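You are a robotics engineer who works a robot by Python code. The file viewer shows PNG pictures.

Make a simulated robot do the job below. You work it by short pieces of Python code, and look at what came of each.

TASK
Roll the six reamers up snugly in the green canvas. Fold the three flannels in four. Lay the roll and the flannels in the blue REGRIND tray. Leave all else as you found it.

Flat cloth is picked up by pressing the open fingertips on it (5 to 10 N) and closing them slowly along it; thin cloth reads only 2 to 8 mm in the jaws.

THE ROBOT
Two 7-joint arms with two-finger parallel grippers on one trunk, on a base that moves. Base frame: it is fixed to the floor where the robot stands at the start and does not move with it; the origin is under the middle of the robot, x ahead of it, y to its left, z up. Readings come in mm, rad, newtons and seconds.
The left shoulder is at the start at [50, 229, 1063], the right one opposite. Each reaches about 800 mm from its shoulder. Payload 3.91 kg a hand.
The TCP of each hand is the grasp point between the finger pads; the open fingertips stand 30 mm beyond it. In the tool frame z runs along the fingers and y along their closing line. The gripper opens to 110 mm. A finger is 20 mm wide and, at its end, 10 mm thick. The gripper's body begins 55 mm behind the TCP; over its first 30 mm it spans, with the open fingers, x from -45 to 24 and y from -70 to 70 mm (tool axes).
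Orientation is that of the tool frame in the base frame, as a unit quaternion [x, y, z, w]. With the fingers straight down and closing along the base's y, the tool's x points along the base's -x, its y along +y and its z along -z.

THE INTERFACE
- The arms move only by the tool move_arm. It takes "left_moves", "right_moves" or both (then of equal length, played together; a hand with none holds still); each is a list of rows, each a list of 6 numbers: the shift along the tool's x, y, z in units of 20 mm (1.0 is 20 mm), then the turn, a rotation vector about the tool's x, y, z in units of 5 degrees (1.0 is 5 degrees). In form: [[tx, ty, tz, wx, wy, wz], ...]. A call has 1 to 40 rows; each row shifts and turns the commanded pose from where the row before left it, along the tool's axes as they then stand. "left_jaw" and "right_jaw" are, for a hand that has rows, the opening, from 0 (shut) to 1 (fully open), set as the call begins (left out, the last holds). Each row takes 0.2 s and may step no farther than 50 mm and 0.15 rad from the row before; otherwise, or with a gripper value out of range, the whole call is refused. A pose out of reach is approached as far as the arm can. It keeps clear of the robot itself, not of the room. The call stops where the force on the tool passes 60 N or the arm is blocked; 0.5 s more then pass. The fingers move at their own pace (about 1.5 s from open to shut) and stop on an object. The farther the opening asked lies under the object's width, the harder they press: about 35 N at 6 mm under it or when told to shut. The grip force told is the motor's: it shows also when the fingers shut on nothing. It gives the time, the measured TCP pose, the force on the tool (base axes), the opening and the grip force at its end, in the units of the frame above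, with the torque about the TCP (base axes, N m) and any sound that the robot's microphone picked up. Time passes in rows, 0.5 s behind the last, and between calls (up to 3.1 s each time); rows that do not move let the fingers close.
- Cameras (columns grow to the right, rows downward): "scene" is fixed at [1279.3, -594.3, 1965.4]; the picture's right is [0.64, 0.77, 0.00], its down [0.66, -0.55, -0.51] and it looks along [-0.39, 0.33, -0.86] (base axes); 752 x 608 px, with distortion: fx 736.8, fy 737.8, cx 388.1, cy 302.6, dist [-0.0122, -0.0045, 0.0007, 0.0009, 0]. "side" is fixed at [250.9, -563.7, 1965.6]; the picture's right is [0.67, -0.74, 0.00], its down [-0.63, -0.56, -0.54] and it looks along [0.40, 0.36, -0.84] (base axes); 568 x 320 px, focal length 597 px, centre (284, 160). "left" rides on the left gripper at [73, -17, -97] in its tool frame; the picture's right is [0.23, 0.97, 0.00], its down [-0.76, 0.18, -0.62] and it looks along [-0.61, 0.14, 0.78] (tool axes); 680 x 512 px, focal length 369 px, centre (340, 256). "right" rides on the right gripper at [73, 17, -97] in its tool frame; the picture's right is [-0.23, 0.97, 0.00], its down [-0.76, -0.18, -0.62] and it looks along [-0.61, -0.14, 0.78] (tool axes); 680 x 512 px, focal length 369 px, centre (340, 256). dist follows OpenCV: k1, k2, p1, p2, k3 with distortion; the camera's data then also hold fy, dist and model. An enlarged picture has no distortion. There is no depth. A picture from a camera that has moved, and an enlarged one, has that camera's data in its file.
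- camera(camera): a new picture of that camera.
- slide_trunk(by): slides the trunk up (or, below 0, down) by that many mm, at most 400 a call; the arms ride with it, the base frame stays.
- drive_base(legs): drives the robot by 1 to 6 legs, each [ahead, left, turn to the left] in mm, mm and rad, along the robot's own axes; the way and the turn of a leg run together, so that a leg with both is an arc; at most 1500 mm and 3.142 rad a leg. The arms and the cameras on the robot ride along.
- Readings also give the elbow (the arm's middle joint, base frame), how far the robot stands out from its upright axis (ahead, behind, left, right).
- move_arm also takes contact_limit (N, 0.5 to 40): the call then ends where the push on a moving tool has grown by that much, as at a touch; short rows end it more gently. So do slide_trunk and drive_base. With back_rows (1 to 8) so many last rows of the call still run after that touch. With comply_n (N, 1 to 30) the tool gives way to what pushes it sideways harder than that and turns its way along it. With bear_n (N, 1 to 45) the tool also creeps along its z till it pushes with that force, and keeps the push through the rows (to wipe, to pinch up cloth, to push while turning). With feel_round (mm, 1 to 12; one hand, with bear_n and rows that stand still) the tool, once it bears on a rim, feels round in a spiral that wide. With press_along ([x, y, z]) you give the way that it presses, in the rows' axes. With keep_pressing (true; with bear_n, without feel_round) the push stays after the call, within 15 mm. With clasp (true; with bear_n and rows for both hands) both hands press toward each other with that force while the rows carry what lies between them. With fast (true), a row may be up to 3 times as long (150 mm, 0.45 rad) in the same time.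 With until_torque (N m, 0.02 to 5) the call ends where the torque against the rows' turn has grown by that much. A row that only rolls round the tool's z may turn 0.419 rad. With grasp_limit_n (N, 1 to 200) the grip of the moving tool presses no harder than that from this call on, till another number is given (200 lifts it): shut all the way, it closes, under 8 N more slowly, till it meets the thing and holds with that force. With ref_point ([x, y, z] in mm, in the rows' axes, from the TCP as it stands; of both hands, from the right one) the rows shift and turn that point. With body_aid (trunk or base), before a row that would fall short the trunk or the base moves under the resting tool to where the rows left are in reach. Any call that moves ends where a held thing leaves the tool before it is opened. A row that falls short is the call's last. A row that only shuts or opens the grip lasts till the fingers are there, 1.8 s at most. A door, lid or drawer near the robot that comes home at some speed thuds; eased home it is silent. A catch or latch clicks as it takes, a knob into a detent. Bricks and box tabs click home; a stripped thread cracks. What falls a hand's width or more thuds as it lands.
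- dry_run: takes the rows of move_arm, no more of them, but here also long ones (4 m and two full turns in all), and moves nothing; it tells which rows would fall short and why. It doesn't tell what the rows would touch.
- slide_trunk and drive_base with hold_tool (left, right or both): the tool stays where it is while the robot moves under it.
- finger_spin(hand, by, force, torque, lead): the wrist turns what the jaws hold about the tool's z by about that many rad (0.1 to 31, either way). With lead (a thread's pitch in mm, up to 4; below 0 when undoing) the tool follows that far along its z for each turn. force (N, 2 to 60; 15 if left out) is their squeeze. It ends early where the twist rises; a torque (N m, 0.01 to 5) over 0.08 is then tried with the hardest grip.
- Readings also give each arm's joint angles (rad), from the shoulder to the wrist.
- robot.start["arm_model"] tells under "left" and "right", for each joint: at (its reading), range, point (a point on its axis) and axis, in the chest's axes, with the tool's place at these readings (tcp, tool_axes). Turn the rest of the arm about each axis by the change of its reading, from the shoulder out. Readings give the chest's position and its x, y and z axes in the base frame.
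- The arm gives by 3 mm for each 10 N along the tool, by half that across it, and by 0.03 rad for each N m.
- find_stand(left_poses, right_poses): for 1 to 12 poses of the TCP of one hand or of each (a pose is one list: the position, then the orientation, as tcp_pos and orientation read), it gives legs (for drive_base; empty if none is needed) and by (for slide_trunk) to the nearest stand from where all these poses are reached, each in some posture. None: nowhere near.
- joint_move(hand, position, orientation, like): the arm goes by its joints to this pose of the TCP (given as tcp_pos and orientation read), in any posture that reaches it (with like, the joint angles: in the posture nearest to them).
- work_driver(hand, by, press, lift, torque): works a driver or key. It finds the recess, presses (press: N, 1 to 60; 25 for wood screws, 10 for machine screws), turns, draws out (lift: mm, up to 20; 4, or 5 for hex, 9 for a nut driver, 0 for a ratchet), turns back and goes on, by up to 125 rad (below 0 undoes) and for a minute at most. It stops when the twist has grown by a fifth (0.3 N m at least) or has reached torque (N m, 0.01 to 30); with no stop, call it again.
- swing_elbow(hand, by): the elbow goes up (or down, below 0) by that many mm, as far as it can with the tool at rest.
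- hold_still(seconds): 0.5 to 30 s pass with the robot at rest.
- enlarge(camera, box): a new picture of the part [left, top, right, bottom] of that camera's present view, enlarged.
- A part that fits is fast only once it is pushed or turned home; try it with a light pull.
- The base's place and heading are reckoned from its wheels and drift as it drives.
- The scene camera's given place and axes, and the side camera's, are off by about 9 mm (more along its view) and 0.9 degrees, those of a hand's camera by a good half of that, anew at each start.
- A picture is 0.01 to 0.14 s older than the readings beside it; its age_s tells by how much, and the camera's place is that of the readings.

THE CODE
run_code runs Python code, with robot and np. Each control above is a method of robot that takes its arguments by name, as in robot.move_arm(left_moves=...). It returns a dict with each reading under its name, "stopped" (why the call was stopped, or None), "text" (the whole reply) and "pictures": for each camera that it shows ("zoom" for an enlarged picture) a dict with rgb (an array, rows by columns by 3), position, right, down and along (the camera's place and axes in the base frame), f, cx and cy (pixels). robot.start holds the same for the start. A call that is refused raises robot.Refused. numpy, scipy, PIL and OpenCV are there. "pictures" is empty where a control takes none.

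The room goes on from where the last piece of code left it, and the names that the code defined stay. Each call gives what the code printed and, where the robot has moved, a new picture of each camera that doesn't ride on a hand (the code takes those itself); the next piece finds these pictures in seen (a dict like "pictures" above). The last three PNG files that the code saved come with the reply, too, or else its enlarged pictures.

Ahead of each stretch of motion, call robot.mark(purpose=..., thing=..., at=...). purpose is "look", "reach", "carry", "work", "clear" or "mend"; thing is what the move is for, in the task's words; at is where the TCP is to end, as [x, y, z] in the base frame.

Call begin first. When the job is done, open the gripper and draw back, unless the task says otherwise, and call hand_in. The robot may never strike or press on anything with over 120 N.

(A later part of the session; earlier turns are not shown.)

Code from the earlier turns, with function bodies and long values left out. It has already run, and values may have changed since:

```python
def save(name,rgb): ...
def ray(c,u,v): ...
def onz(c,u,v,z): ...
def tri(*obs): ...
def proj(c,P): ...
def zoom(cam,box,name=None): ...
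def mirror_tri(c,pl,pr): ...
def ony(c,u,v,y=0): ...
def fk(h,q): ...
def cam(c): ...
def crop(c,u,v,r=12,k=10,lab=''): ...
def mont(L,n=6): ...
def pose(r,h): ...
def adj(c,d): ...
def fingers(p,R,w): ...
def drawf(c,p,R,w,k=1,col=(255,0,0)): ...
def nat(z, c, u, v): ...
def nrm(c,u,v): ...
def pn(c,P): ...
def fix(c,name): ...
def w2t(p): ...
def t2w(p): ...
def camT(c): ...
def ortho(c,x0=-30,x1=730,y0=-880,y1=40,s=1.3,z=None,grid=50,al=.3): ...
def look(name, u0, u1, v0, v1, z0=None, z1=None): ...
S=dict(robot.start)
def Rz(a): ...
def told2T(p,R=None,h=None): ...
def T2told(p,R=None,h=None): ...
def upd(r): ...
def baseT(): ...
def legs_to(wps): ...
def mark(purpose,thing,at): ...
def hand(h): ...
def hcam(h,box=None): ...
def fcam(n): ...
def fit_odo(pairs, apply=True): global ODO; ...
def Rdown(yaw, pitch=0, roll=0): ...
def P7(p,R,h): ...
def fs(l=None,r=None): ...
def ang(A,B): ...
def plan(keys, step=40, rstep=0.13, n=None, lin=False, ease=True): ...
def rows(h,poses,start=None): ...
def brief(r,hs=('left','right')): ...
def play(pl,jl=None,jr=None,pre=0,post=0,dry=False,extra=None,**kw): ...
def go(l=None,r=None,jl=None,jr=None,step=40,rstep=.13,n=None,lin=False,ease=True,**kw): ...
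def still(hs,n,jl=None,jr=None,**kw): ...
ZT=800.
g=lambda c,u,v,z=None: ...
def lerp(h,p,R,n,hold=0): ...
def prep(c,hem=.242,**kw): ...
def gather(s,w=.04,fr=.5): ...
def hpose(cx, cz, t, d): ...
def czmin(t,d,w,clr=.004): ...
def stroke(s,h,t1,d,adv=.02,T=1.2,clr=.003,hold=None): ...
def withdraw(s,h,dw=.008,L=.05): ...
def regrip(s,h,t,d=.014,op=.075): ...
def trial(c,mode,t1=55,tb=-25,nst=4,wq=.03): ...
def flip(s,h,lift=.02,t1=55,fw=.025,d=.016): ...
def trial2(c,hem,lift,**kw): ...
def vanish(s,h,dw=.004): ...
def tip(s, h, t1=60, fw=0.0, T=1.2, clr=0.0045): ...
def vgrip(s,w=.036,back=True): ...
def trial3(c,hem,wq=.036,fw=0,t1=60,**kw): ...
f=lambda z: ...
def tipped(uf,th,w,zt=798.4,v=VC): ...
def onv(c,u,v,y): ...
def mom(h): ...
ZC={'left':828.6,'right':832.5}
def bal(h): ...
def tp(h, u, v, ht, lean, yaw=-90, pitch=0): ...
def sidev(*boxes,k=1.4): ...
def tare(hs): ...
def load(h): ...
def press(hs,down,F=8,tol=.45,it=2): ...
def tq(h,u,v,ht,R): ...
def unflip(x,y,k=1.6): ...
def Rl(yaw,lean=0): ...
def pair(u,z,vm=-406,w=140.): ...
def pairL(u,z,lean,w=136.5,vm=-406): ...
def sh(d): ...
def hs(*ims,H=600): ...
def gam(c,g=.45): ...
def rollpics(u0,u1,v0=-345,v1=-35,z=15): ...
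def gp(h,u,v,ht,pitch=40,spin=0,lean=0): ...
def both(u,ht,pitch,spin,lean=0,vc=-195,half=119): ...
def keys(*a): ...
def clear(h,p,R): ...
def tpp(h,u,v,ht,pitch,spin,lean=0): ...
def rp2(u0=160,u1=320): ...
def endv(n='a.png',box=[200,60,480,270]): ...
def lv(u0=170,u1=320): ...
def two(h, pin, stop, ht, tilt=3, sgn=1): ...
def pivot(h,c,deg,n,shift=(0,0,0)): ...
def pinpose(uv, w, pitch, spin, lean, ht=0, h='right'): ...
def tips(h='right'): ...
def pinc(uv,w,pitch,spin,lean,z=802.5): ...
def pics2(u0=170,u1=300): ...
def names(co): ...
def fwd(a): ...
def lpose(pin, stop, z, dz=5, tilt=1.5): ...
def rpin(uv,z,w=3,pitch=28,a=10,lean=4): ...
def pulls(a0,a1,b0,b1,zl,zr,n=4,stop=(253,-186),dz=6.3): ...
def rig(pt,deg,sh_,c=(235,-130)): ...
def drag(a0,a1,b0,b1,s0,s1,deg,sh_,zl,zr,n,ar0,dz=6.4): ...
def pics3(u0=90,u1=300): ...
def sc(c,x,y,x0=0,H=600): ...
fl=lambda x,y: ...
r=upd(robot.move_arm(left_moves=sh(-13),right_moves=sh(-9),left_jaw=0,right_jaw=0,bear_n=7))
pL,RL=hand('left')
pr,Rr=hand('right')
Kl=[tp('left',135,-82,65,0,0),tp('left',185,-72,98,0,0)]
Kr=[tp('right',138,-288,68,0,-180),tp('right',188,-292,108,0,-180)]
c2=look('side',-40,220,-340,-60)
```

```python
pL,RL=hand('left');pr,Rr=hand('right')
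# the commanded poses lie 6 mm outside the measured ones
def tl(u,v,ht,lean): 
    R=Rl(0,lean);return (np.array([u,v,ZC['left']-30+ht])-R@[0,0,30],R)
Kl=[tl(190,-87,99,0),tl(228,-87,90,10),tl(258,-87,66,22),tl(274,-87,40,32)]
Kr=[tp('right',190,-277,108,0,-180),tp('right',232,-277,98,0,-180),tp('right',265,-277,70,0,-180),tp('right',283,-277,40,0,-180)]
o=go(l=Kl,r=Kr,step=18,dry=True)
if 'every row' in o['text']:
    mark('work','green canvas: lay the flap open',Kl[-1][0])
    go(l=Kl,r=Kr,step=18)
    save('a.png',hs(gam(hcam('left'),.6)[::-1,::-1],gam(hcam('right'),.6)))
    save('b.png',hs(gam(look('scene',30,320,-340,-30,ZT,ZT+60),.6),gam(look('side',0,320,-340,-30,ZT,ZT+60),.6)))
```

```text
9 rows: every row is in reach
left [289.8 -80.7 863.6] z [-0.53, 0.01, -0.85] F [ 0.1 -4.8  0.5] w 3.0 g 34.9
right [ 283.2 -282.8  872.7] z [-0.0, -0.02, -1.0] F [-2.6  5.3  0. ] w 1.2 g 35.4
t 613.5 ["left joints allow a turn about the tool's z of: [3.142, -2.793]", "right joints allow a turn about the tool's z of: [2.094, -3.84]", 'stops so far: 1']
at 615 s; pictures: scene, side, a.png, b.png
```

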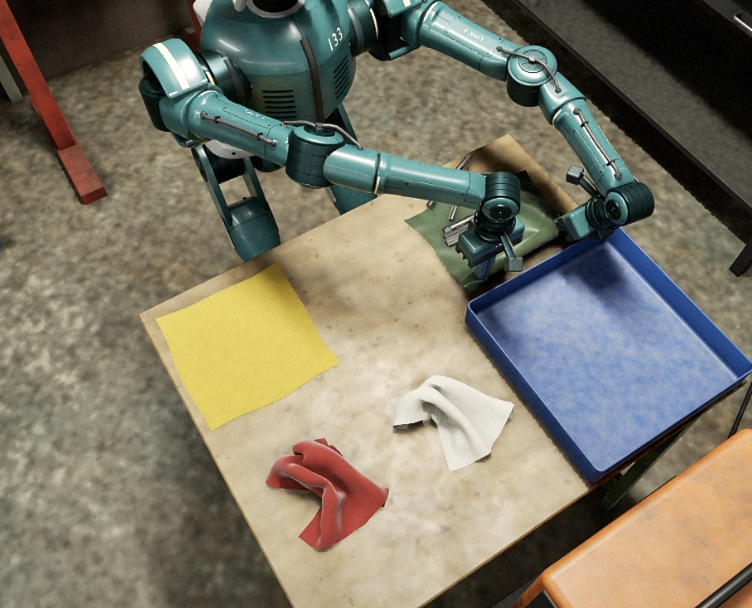

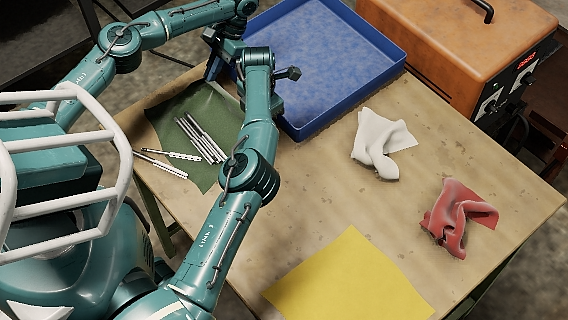

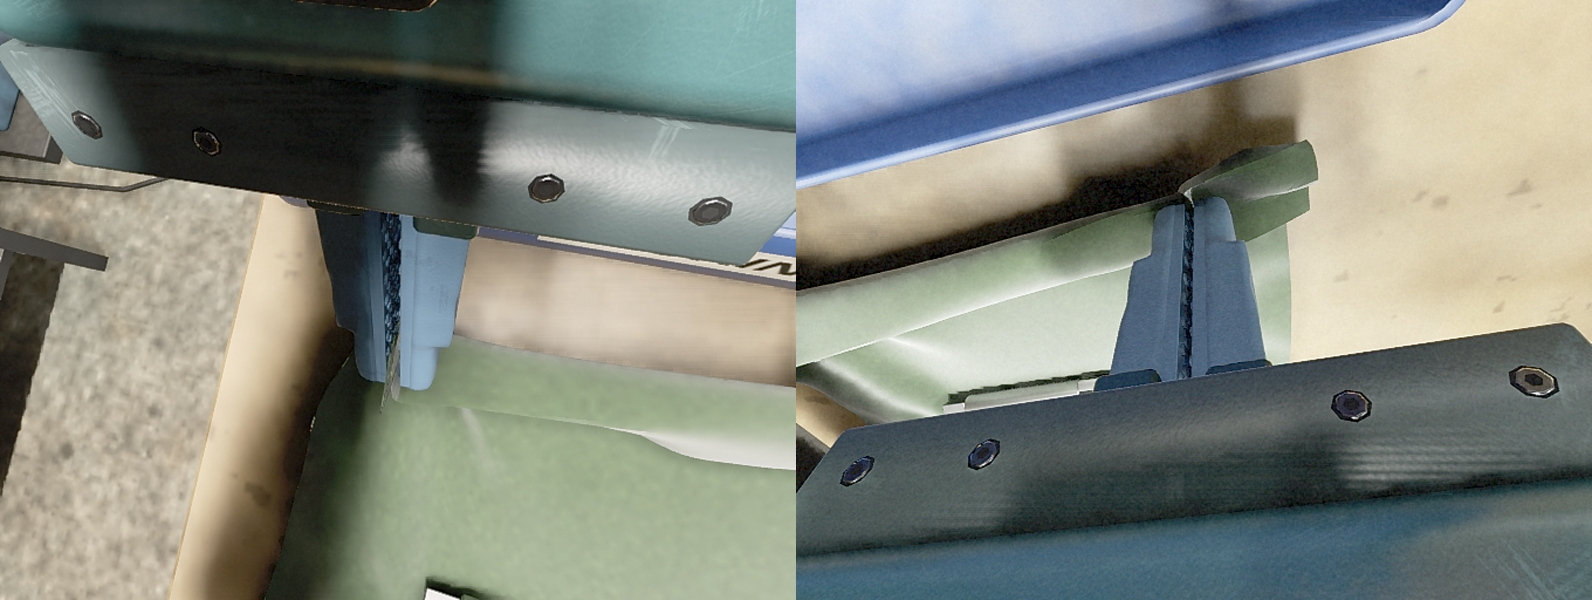

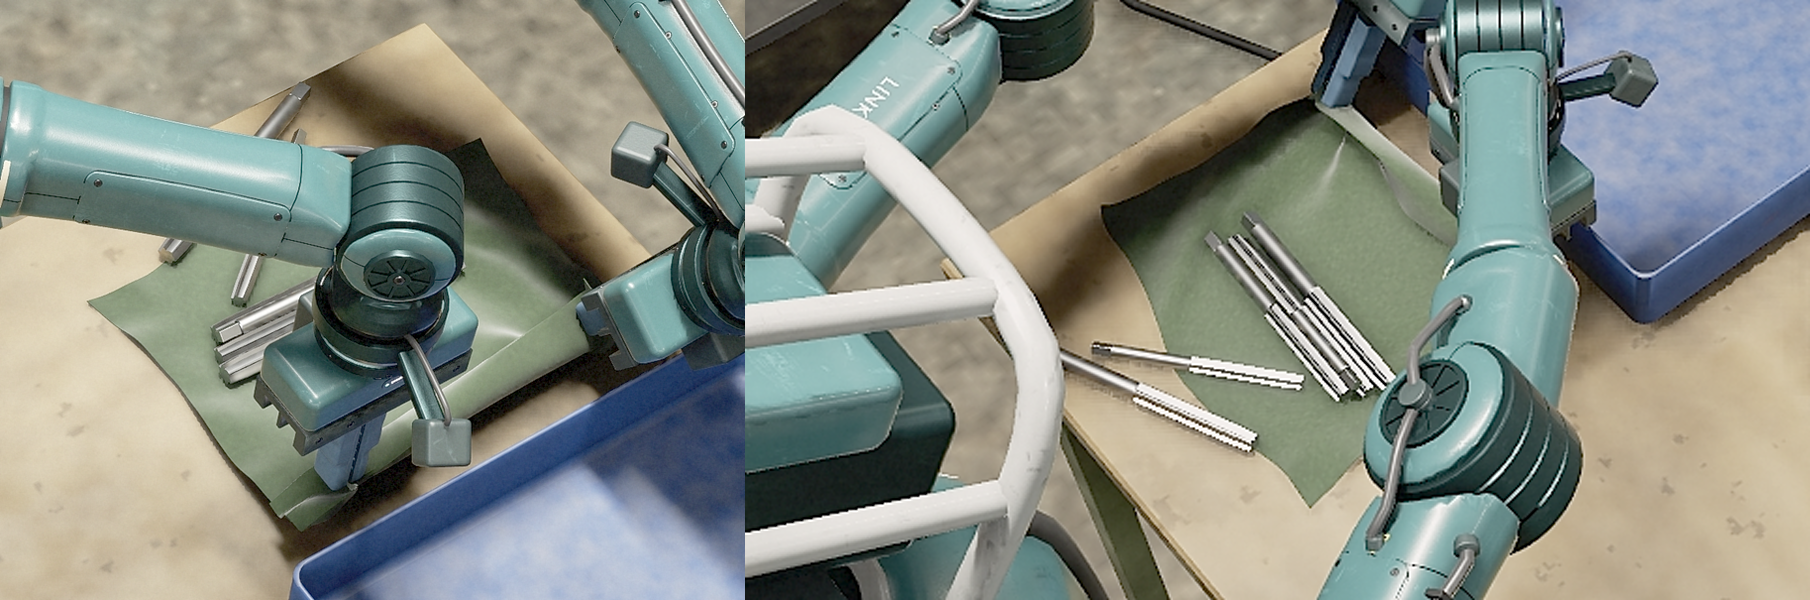

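```python
c2=look('side',-10,320,-340,-20)
save('a.png',gam({'rgb':ortho(c2,-10,320,-345,-15,3.2,ZT+3,10,.12)},.7))
save('b.png',hs(gam(look('side',220,310,-200,-40,ZT,ZT+50),.6),gam(look('scene',220,310,-340,-250,ZT,ZT+50),.6)))
save('c.png',gam(hcam('left',[0,80,420,330]),.6)[::-1,::-1])
```

```text
at 621 s; pictures: a.png, b.png, c.png
```

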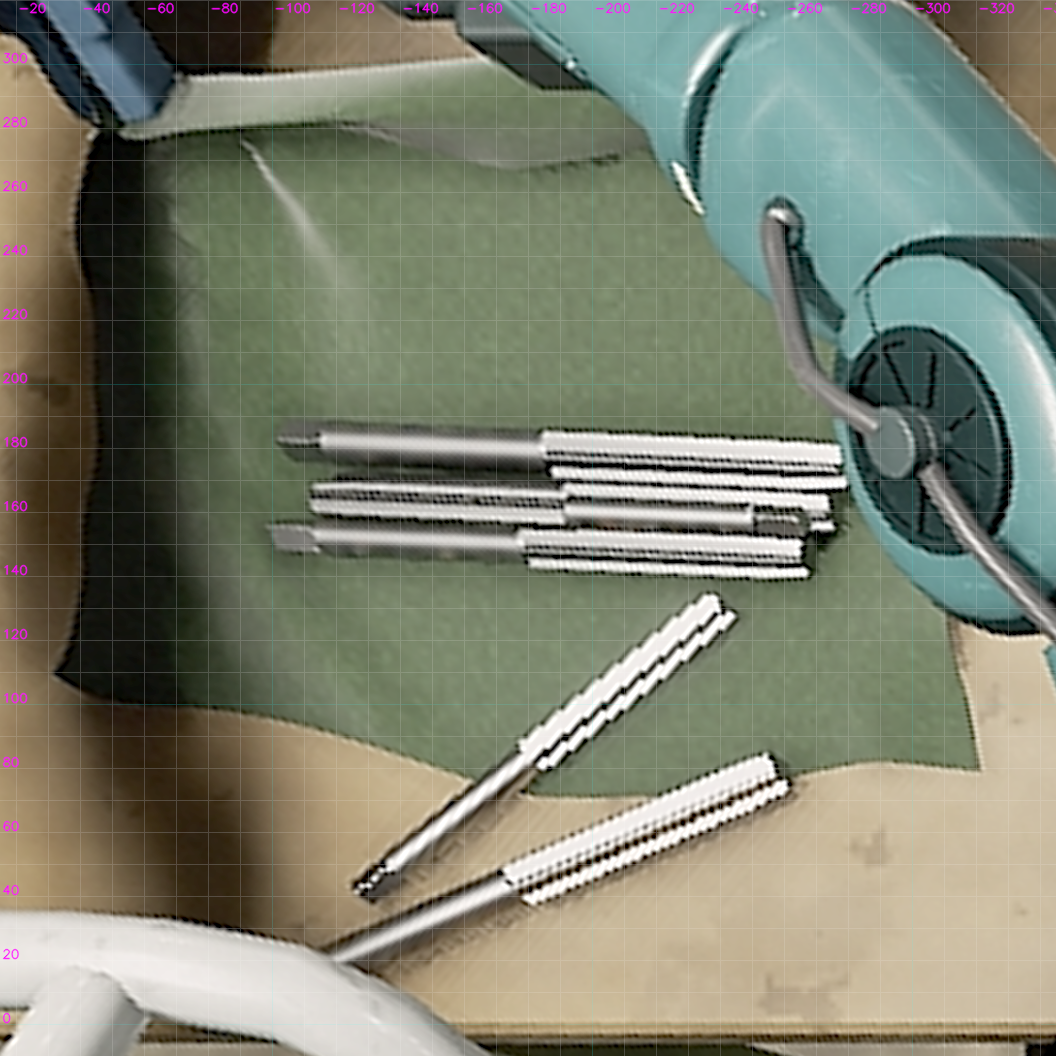

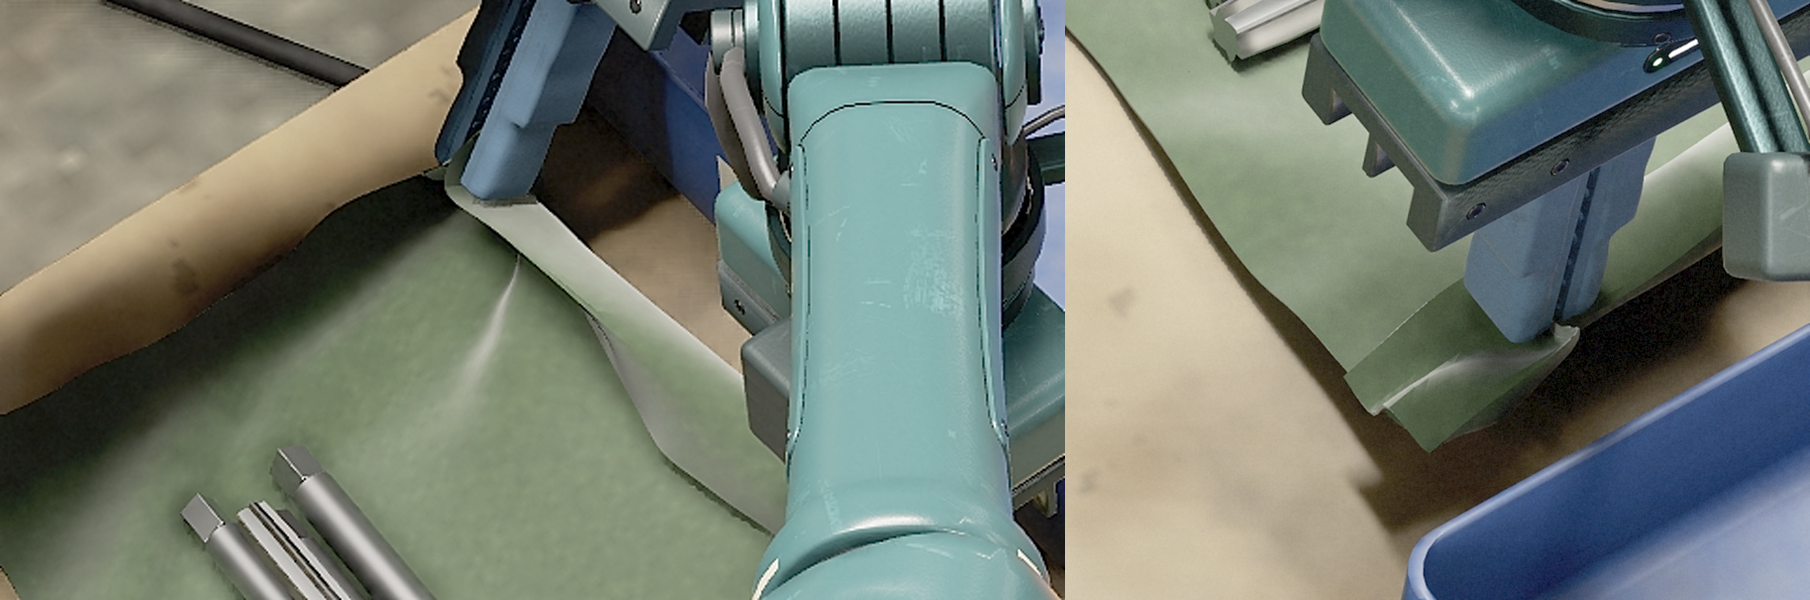

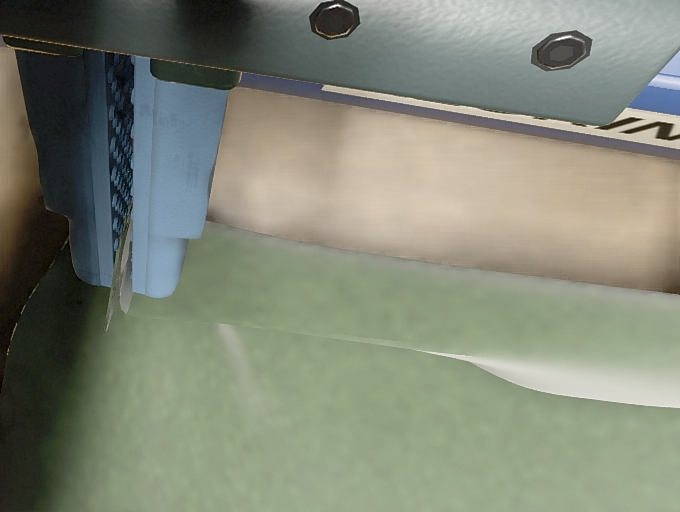

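```python
pL,RL=hand('left');pr,Rr=hand('right')
Kl=[(pL+[6,0,4],RL),tl(270,-95,75,20),tp('left',150,-150,85,0,-40),tp('left',52,-187,55,0,-68)]
Kr=[(pr+[4,0,2],Rr),tp('right',280,-295,75,0,-180),tp('right',200,-335,85,0,-180),tp('right',110,-350,70,0,-180)]
o=go(l=Kl,r=Kr,dry=True,rstep=.145,pre=2)
if 'every row' in o['text']:
    mark('mend','reamer that rolled off the canvas',Kl[-1][0])
    go(l=Kl,r=Kr,rstep=.145,jl=32,jr=42,pre=2)
    cl=hcam('left');c1=look('scene',0,320,-340,-20)
    save('a.png',hs(gam(cl,.7),gam(c1,.6)))
    save('b.png',gam({'rgb':ortho(cl,0,200,-290,-80,4.5,ZT+5,10,.12)},.7))
    save('c.png',gam({'rgb':ortho(c1,40,320,-345,-15,3.2,ZT+3,10,.12)},.7))
```

```text
15 rows: every row is in reach
left [  52.2 -185.4  882. ] z [-0.0, 0.0, -1.0] F [0.6 0.3 0.6] w 31.8 g 0.1
right [ 111.4 -350.4  901.8] z [0.01, -0.01, -1.0] F [-0.4 -0.   0.4] w 42.0 g 0.1
t 629.5 ["left joints allow a turn about the tool's z of: [2.967, -2.793]", "right joints allow a turn about the tool's z of: [2.094, -4.538]", 'stops so far: 1']
at 630 s; pictures: scene, side, a.png, b.png, c.png
```

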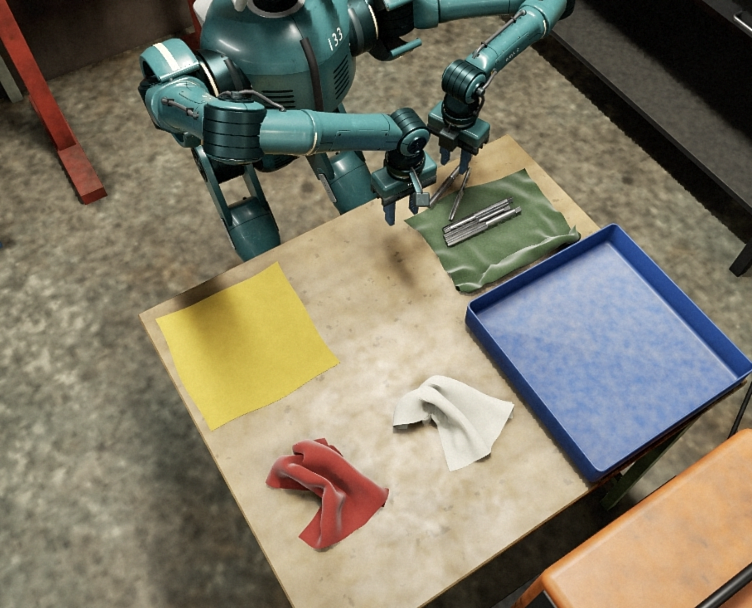

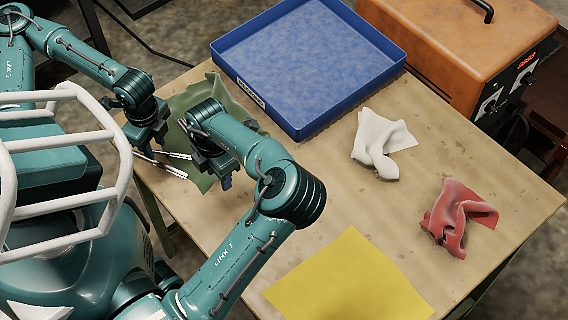

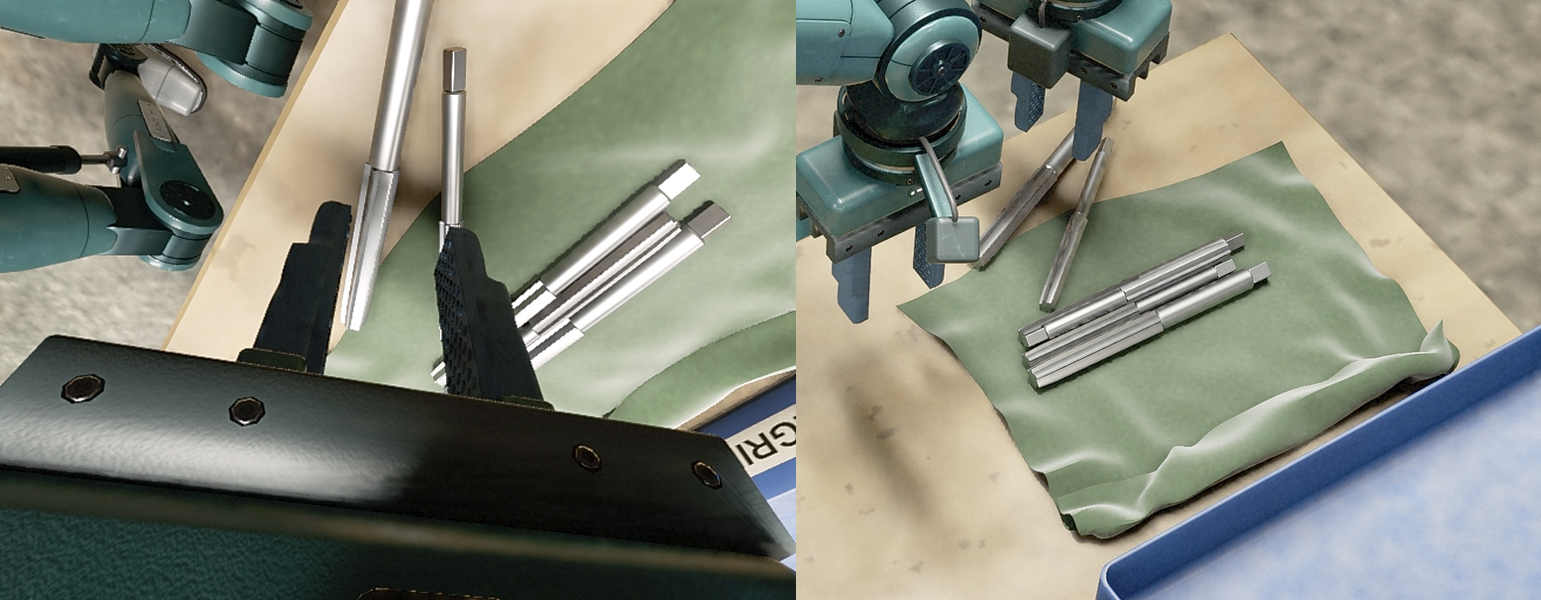

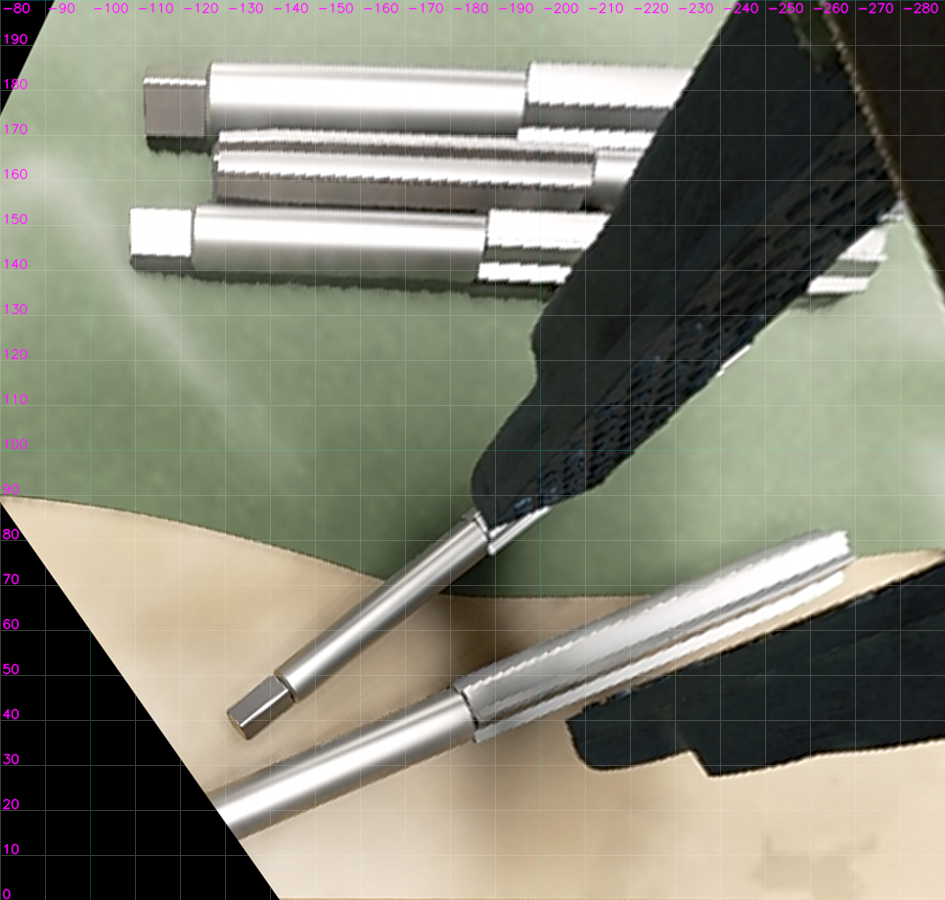

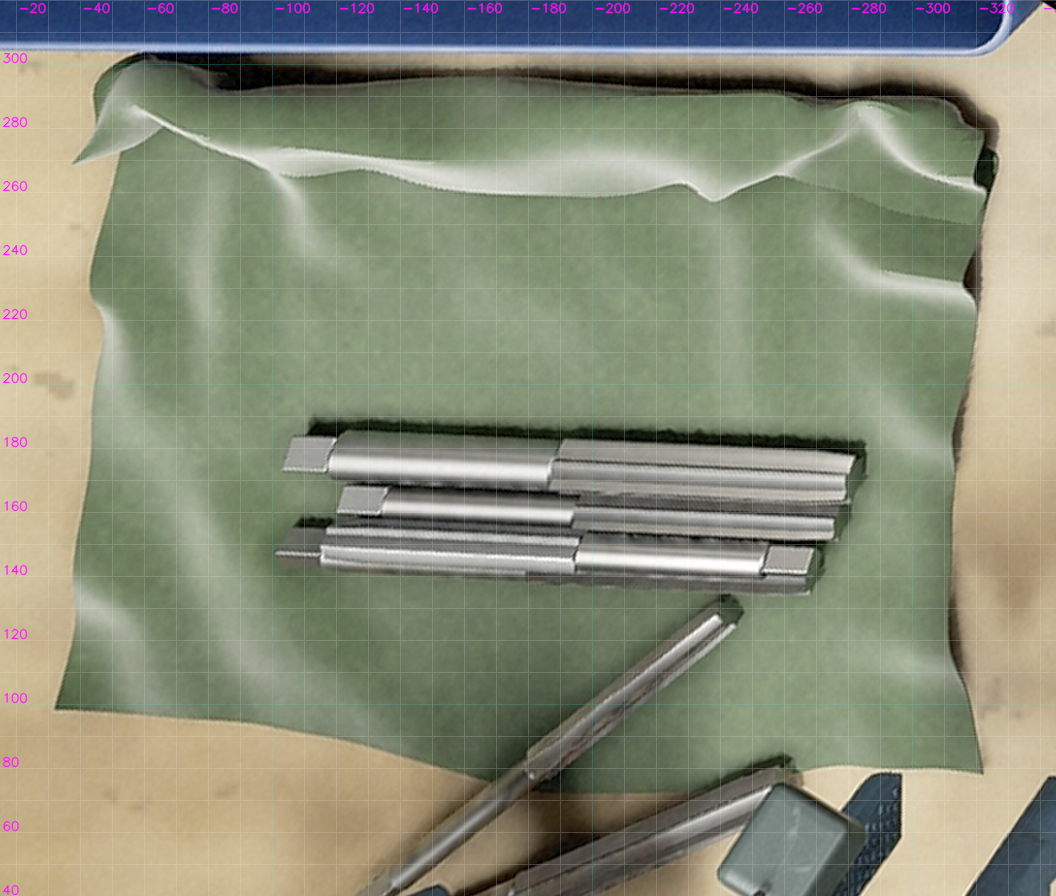

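```python
K=[tp('left',46.5,-196,25,0,-66.5),tp('left',46.5,-196,1,0,-66.5)]
mark('reach','reamer that rolled off the canvas',K[-1][0])
go(l=K,jl=24,step=18,post=1)
r=still(['left'],4,jl=0,grasp_limit_n=18)
print(S['left_gripper_width'])
if 8<S['left_gripper_width']<17:
    K=[tp('left',48,-196,22,0,-66.5),tp('left',95,-198,48,0,-78),tp('left',166,-203,38,0,-92)]
    mark('carry','reamer',K[-1][0])
    go(l=K,step=25)
    cl=hcam('left')
    save('a.png',hs(gam(cl,.7),gam(look('scene',100,230,-300,-80,ZT,ZT+50),.6)))
    save('b.png',gam(hcam('right'),.7))
```

```text
left [  45.8 -196.1  829.4] z [0.0, 0.0, -1.0] F [0.6 0.2 0.5] w 24.0 g 0.0
t 631.9 ["left joints allow a turn about the tool's z of: [3.142, -2.793]", 'stops so far: 1']
left [  45.8 -196.2  829.7] z [0.0, 0.0, -1.0] F [ 0.4 -0.1  0.6] w 15.0 g 15.8
t 633.7 ["left joints allow a turn about the tool's z of: [3.142, -2.793]", 'stops so far: 1']
15.0
left [ 167.3 -202.7  866.6] z [-0.0, -0.0, -1.0] F [ 0.5  0.5 -1.3] w 15.0 g 15.4
t 635.6 ["left joints allow a turn about the tool's z of: [2.443, -3.491]", 'stops so far: 1']
at 636 s; pictures: scene, side, a.png, b.png
```

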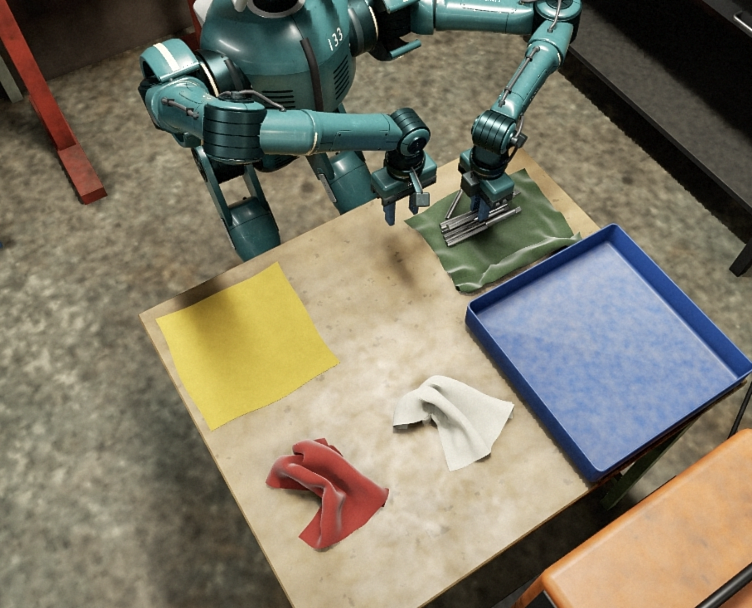

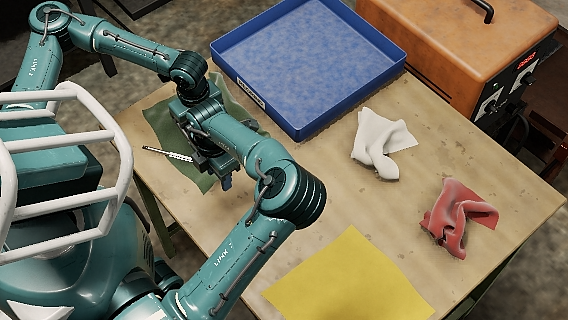

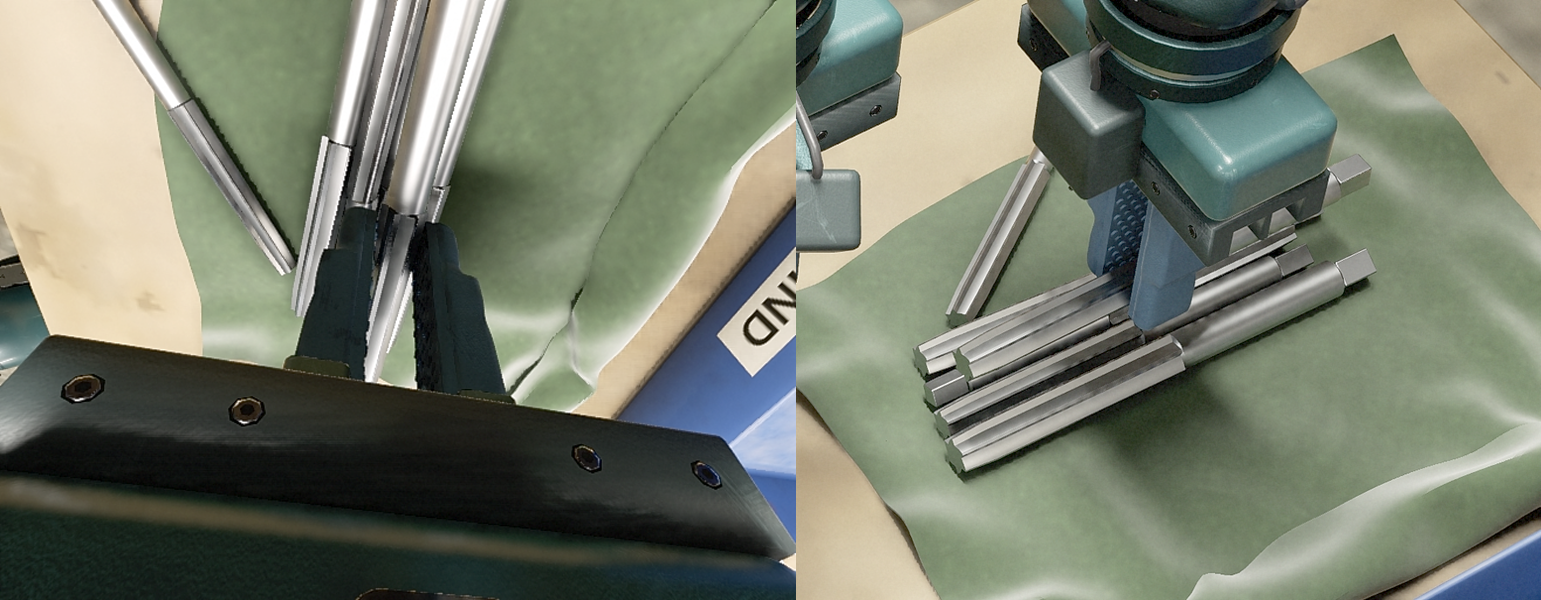

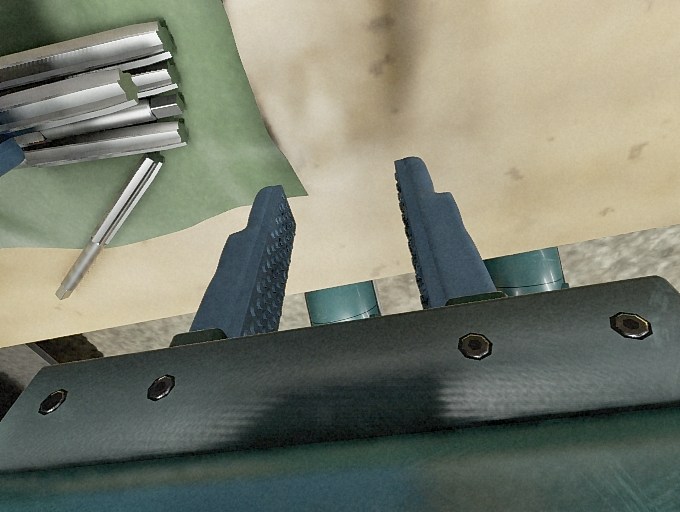

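```python
def tqq(h,u,v,ht,yaw,lean):
    R=Rl(yaw,lean);return (np.array([u,v,ZC[h]-30+ht])-R@[0,0,30],R)
K=[tqq('left',167.5,-202,29,-91.5,11)]
mark('carry','reamer onto the pile',tqq('left',167.5,-202,20,-91.5,11)[0])
go(l=K,step=10)
K=[tqq('left',167.5,-202,h_,-91.5,11) for h_ in(26,24,22,20,18.5,17)]
r=play({'left':K},contact_limit=2.5);print(r['stopped'])
print((hand('left')[0]+hand('left')[1]@[0,0,30])[2]-(ZC['left']-30))
save('a.png',hs(gam(hcam('left',[200,0,480,300]),.7),gam(look('scene',120,210,-300,-90,ZT,ZT+40),.6)))
save('b.png',gam(hcam('right',[0,0,240,190]),.7))
```

```text
left [ 172.1 -202.5  857.2] z [-0.19, 0.0, -0.98] F [ 0.5  0.2 -1.3] w 15.0 g 15.2
t 636.5 ["left joints allow a turn about the tool's z of: [2.269, -3.665]", 'stops so far: 1']
left [ 173.5 -200.9  844.8] z [-0.19, -0.0, -0.98] F [ 0.5  0.2 -1.1] w 15.0 g 15.2
t 638.0 ["left joints allow a turn about the tool's z of: [2.269, -3.665]", 'stops so far: 1']
None
16.730841263524894
at 638 s; pictures: scene, side, a.png, b.png
```

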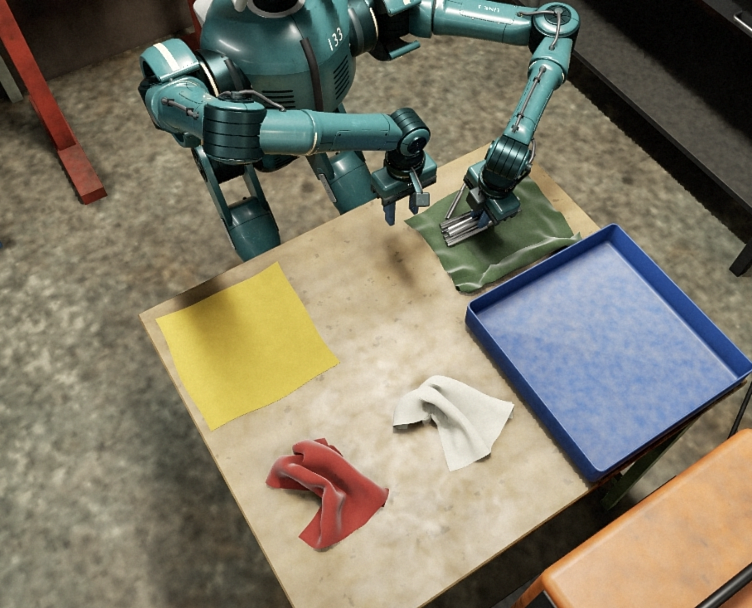

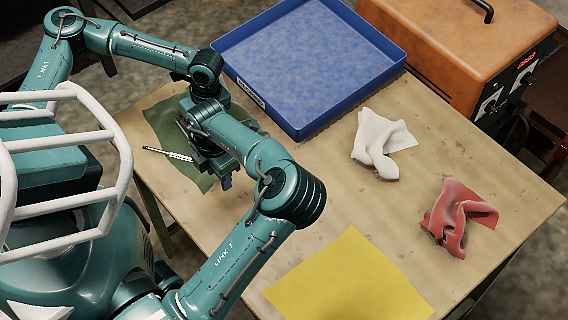

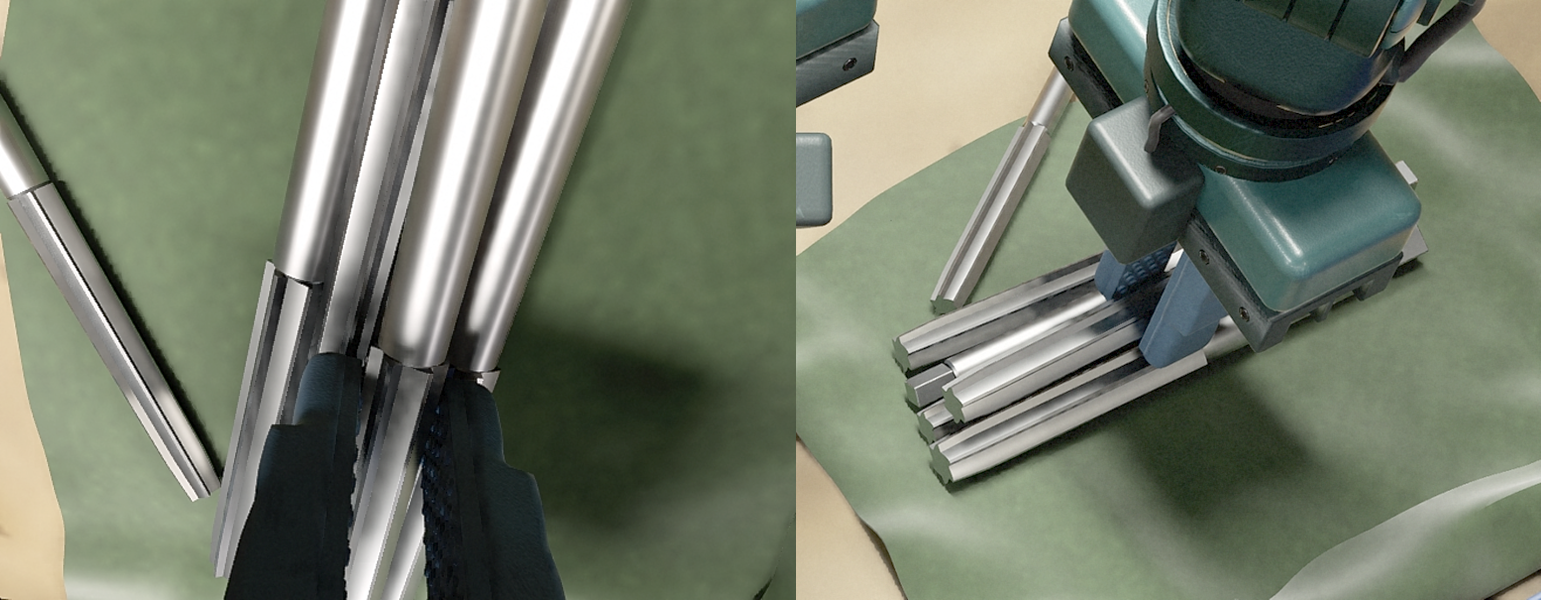

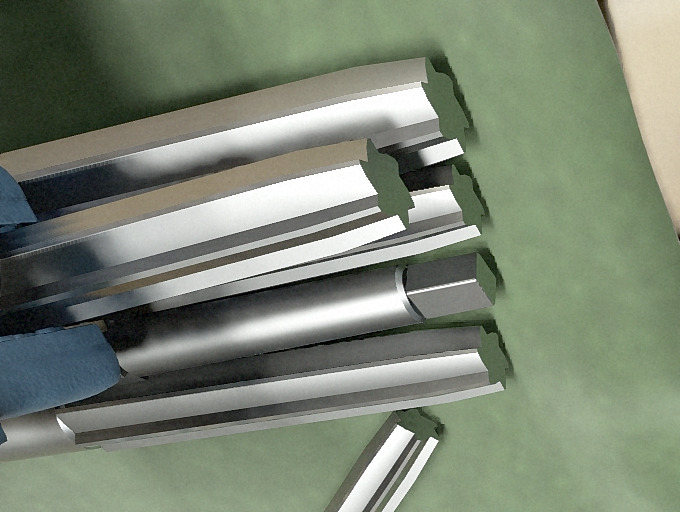

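```python
cl=hcam('left');cr=hcam('right')
save('a.png',hs(gam({'rgb':ortho(cl,110,210,-230,-130,7,ZT+7,10,.12)},.8),gam({'rgb':ortho(cr,110,210,-300,-200,7,ZT+11,10,.12)},.8),H=700))
```

```text
at 638 s; pictures: a.png
```

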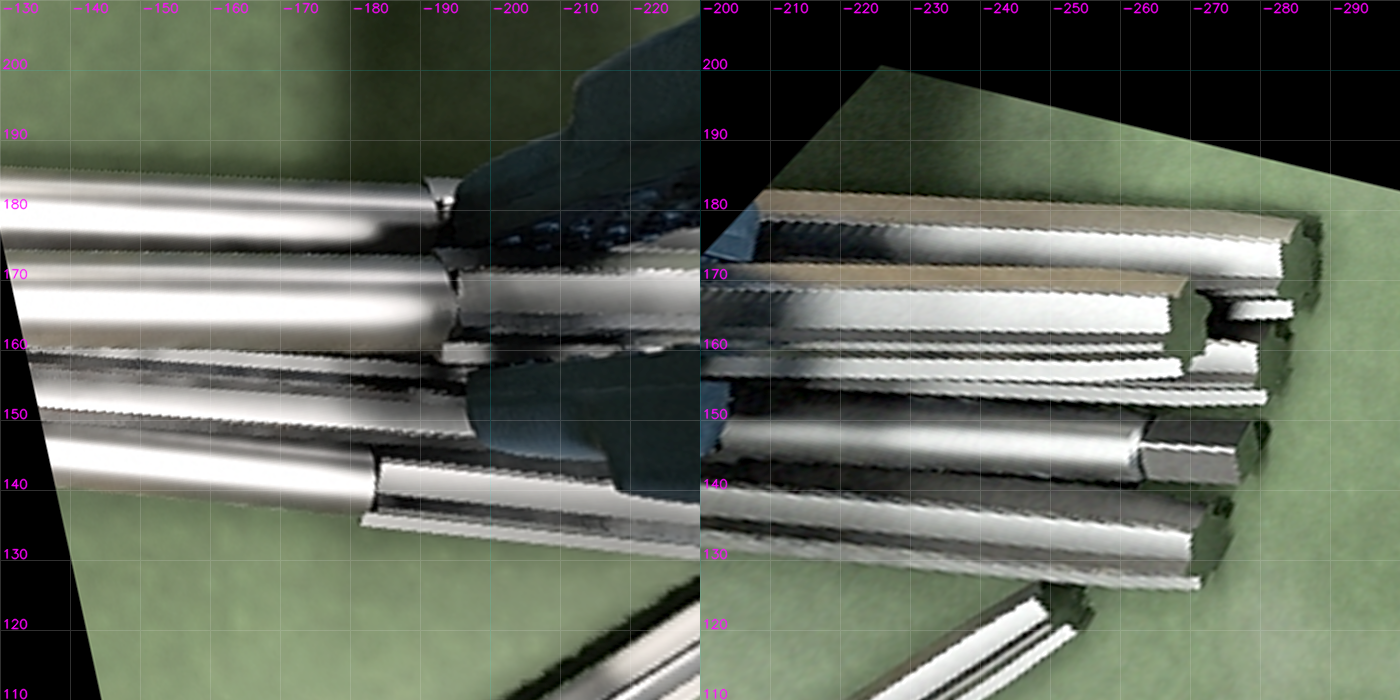

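```python
pL,RL=hand('left')
mark('clear','reamer',pL+[0,0,25])
play({'left':[(pL+[0,0,-.6],RL),(pL+[0,0,0],RL),(pL+[1,0,8],RL),(pL+[0,0,22],RL)]},jl=21)
K=[tp('left',125,-195,45,0,-72),tp('left',86,-192,35,0,-52)]
mark('reach','last stray reamer',tp('left',86,-192,1,0,-52)[0])
go(l=K,step=30,rstep=.145)
cl=hcam('left');cr=hcam('right')
save('a.png',hs(gam({'rgb':ortho(cl,30,210,-270,-90,4,ZT+5,10,.12)},.8),gam({'rgb':ortho(cr,30,210,-330,-170,4,ZT+11,10,.12)},.8),H=720))
save('b.png',hs(gam(look('scene',110,210,-300,-90,ZT,ZT+40),.6),gam(hcam('right',[0,0,240,190]),.7)))
```

```text
left [ 173.8 -201.4  866.5] z [-0.19, -0.0, -0.98] F [0.4 0.1 0.3] w 21.0 g 0.0
t 639.5 ["left joints allow a turn about the tool's z of: [2.269, -3.665]", 'stops so far: 1']
left [  85.9 -192.2  864.1] z [0.01, 0.0, -1.0] F [0.6 0.3 0.6] w 21.0 g 0.0
t 641.1 ["left joints allow a turn about the tool's z of: [3.316, -2.618]", 'stops so far: 1']
at 641 s; pictures: scene, side, a.png, b.png
```

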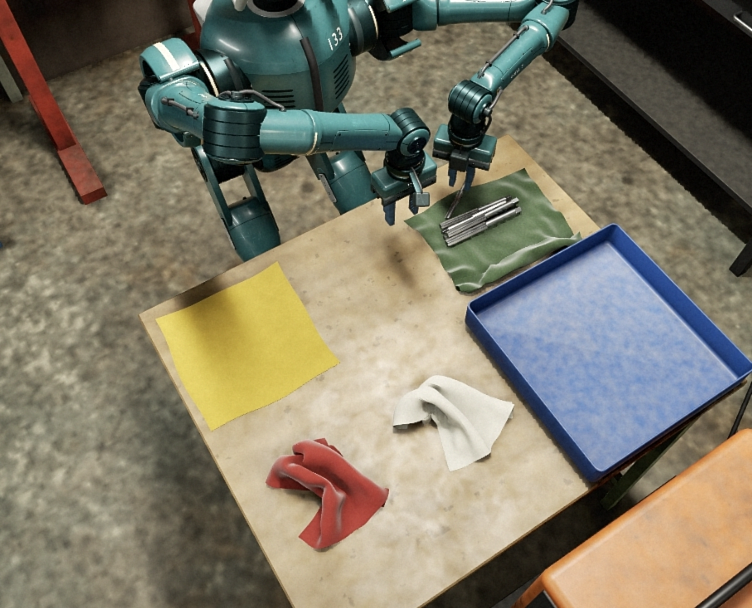

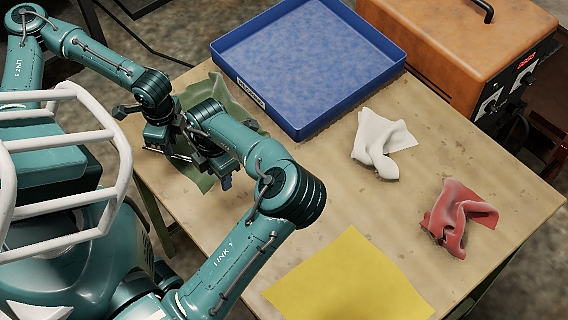

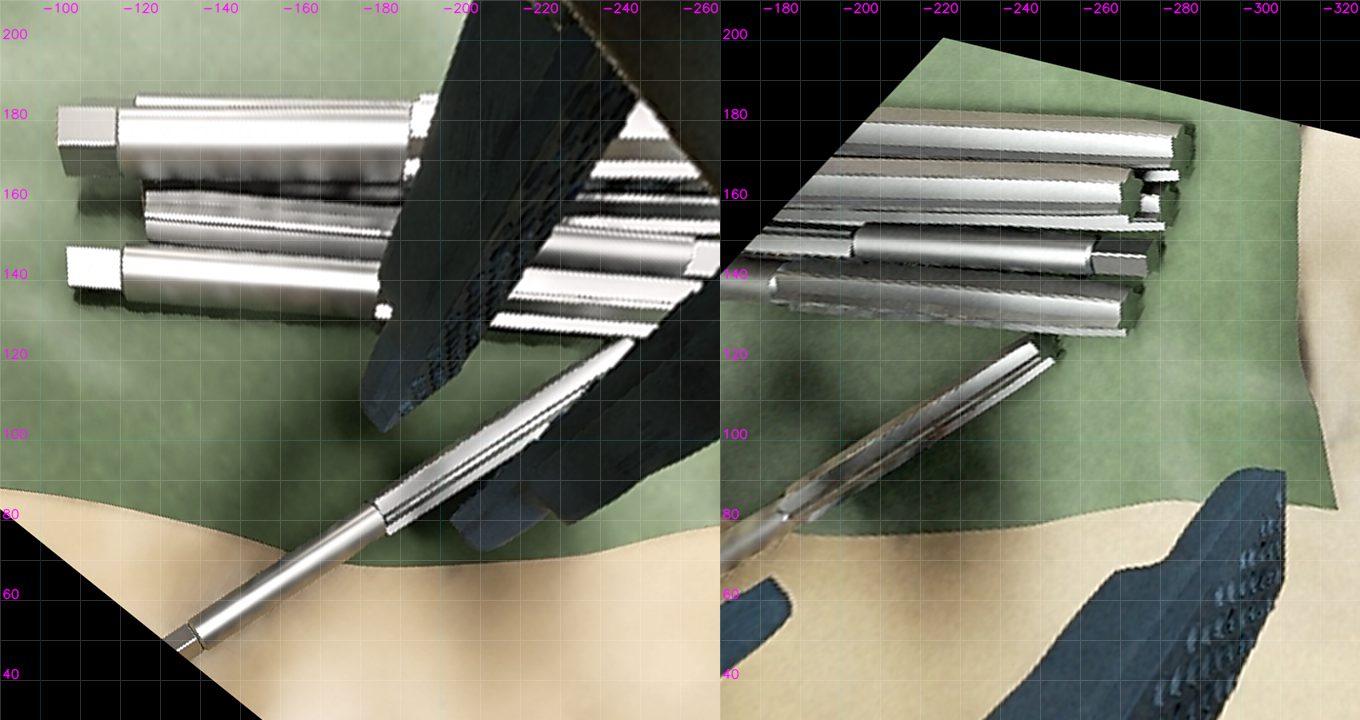

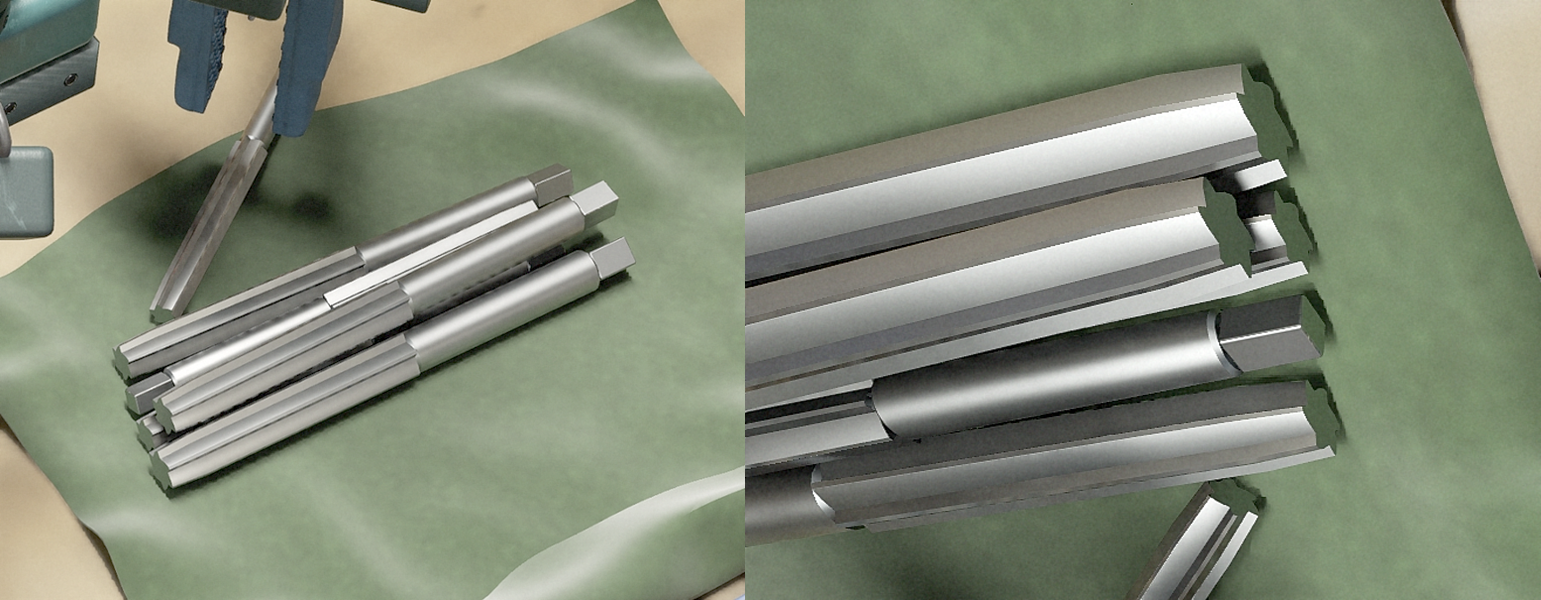

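```python
K=[tp('left',84.5,-191,15,0,-53),tp('left',84.5,-191,1.2,0,-53)]
go(l=K,step=18,post=1)
r=still(['left'],4,jl=0,grasp_limit_n=15)
if 7<S['left_gripper_width']<13:
    K=[tp('left',83,-190,22,0,-55),tqq('left',115,-192,34,-78,-5),tqq('left',144.5,-195,24,-93.5,-12)]
    mark('carry','reamer onto the pile',K[-1][0])
    go(l=K,step=22)
    K=[tqq('left',144.5,-195,h_,-93.5,-12) for h_ in(21,19,17.5,16.5)]
    r=play({'left':K},contact_limit=1.5);print(r['stopped'])
    cl=hcam('left');cr=hcam('right')
    save('a.png',hs(gam(hcam('left',[200,0,480,300]),.7),gam(look('scene',120,210,-300,-90,ZT,ZT+40),.6)))
    save('b.png',gam(hcam('right',[0,0,240,190]),.7))
```

```text
left [  83.6 -190.6  829. ] z [-0.01, -0.0, -1.0] F [0.9 0.1 0.6] w 21.0 g 0.0
t 642.1 ["left joints allow a turn about the tool's z of: [3.316, -2.618]", 'stops so far: 1']
left [  83.7 -191.1  829.1] z [-0.01, -0.0, -1.0] F [-0.   0.3  0.5] w 10.5 g 16.6
t 643.7 ["left joints allow a turn about the tool's z of: [3.316, -2.618]", 'stops so far: 1']
left [ 139.  -195.1  852. ] z [0.21, -0.0, -0.98] F [ 0.4  0.2 -0.2] w 10.5 g 16.1
t 645.7 ["left joints allow a turn about the tool's z of: [2.618, -3.316]", 'stops so far: 1']
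left [ 138.3 -194.   844.9] z [0.21, -0.0, -0.98] F [ 0.5  0.2 -0.2] w 10.5 g 16.4
t 646.8 ["left joints allow a turn about the tool's z of: [2.618, -3.316]", 'stops so far: 1']
None
at 647 s; pictures: scene, side, a.png, b.png
```

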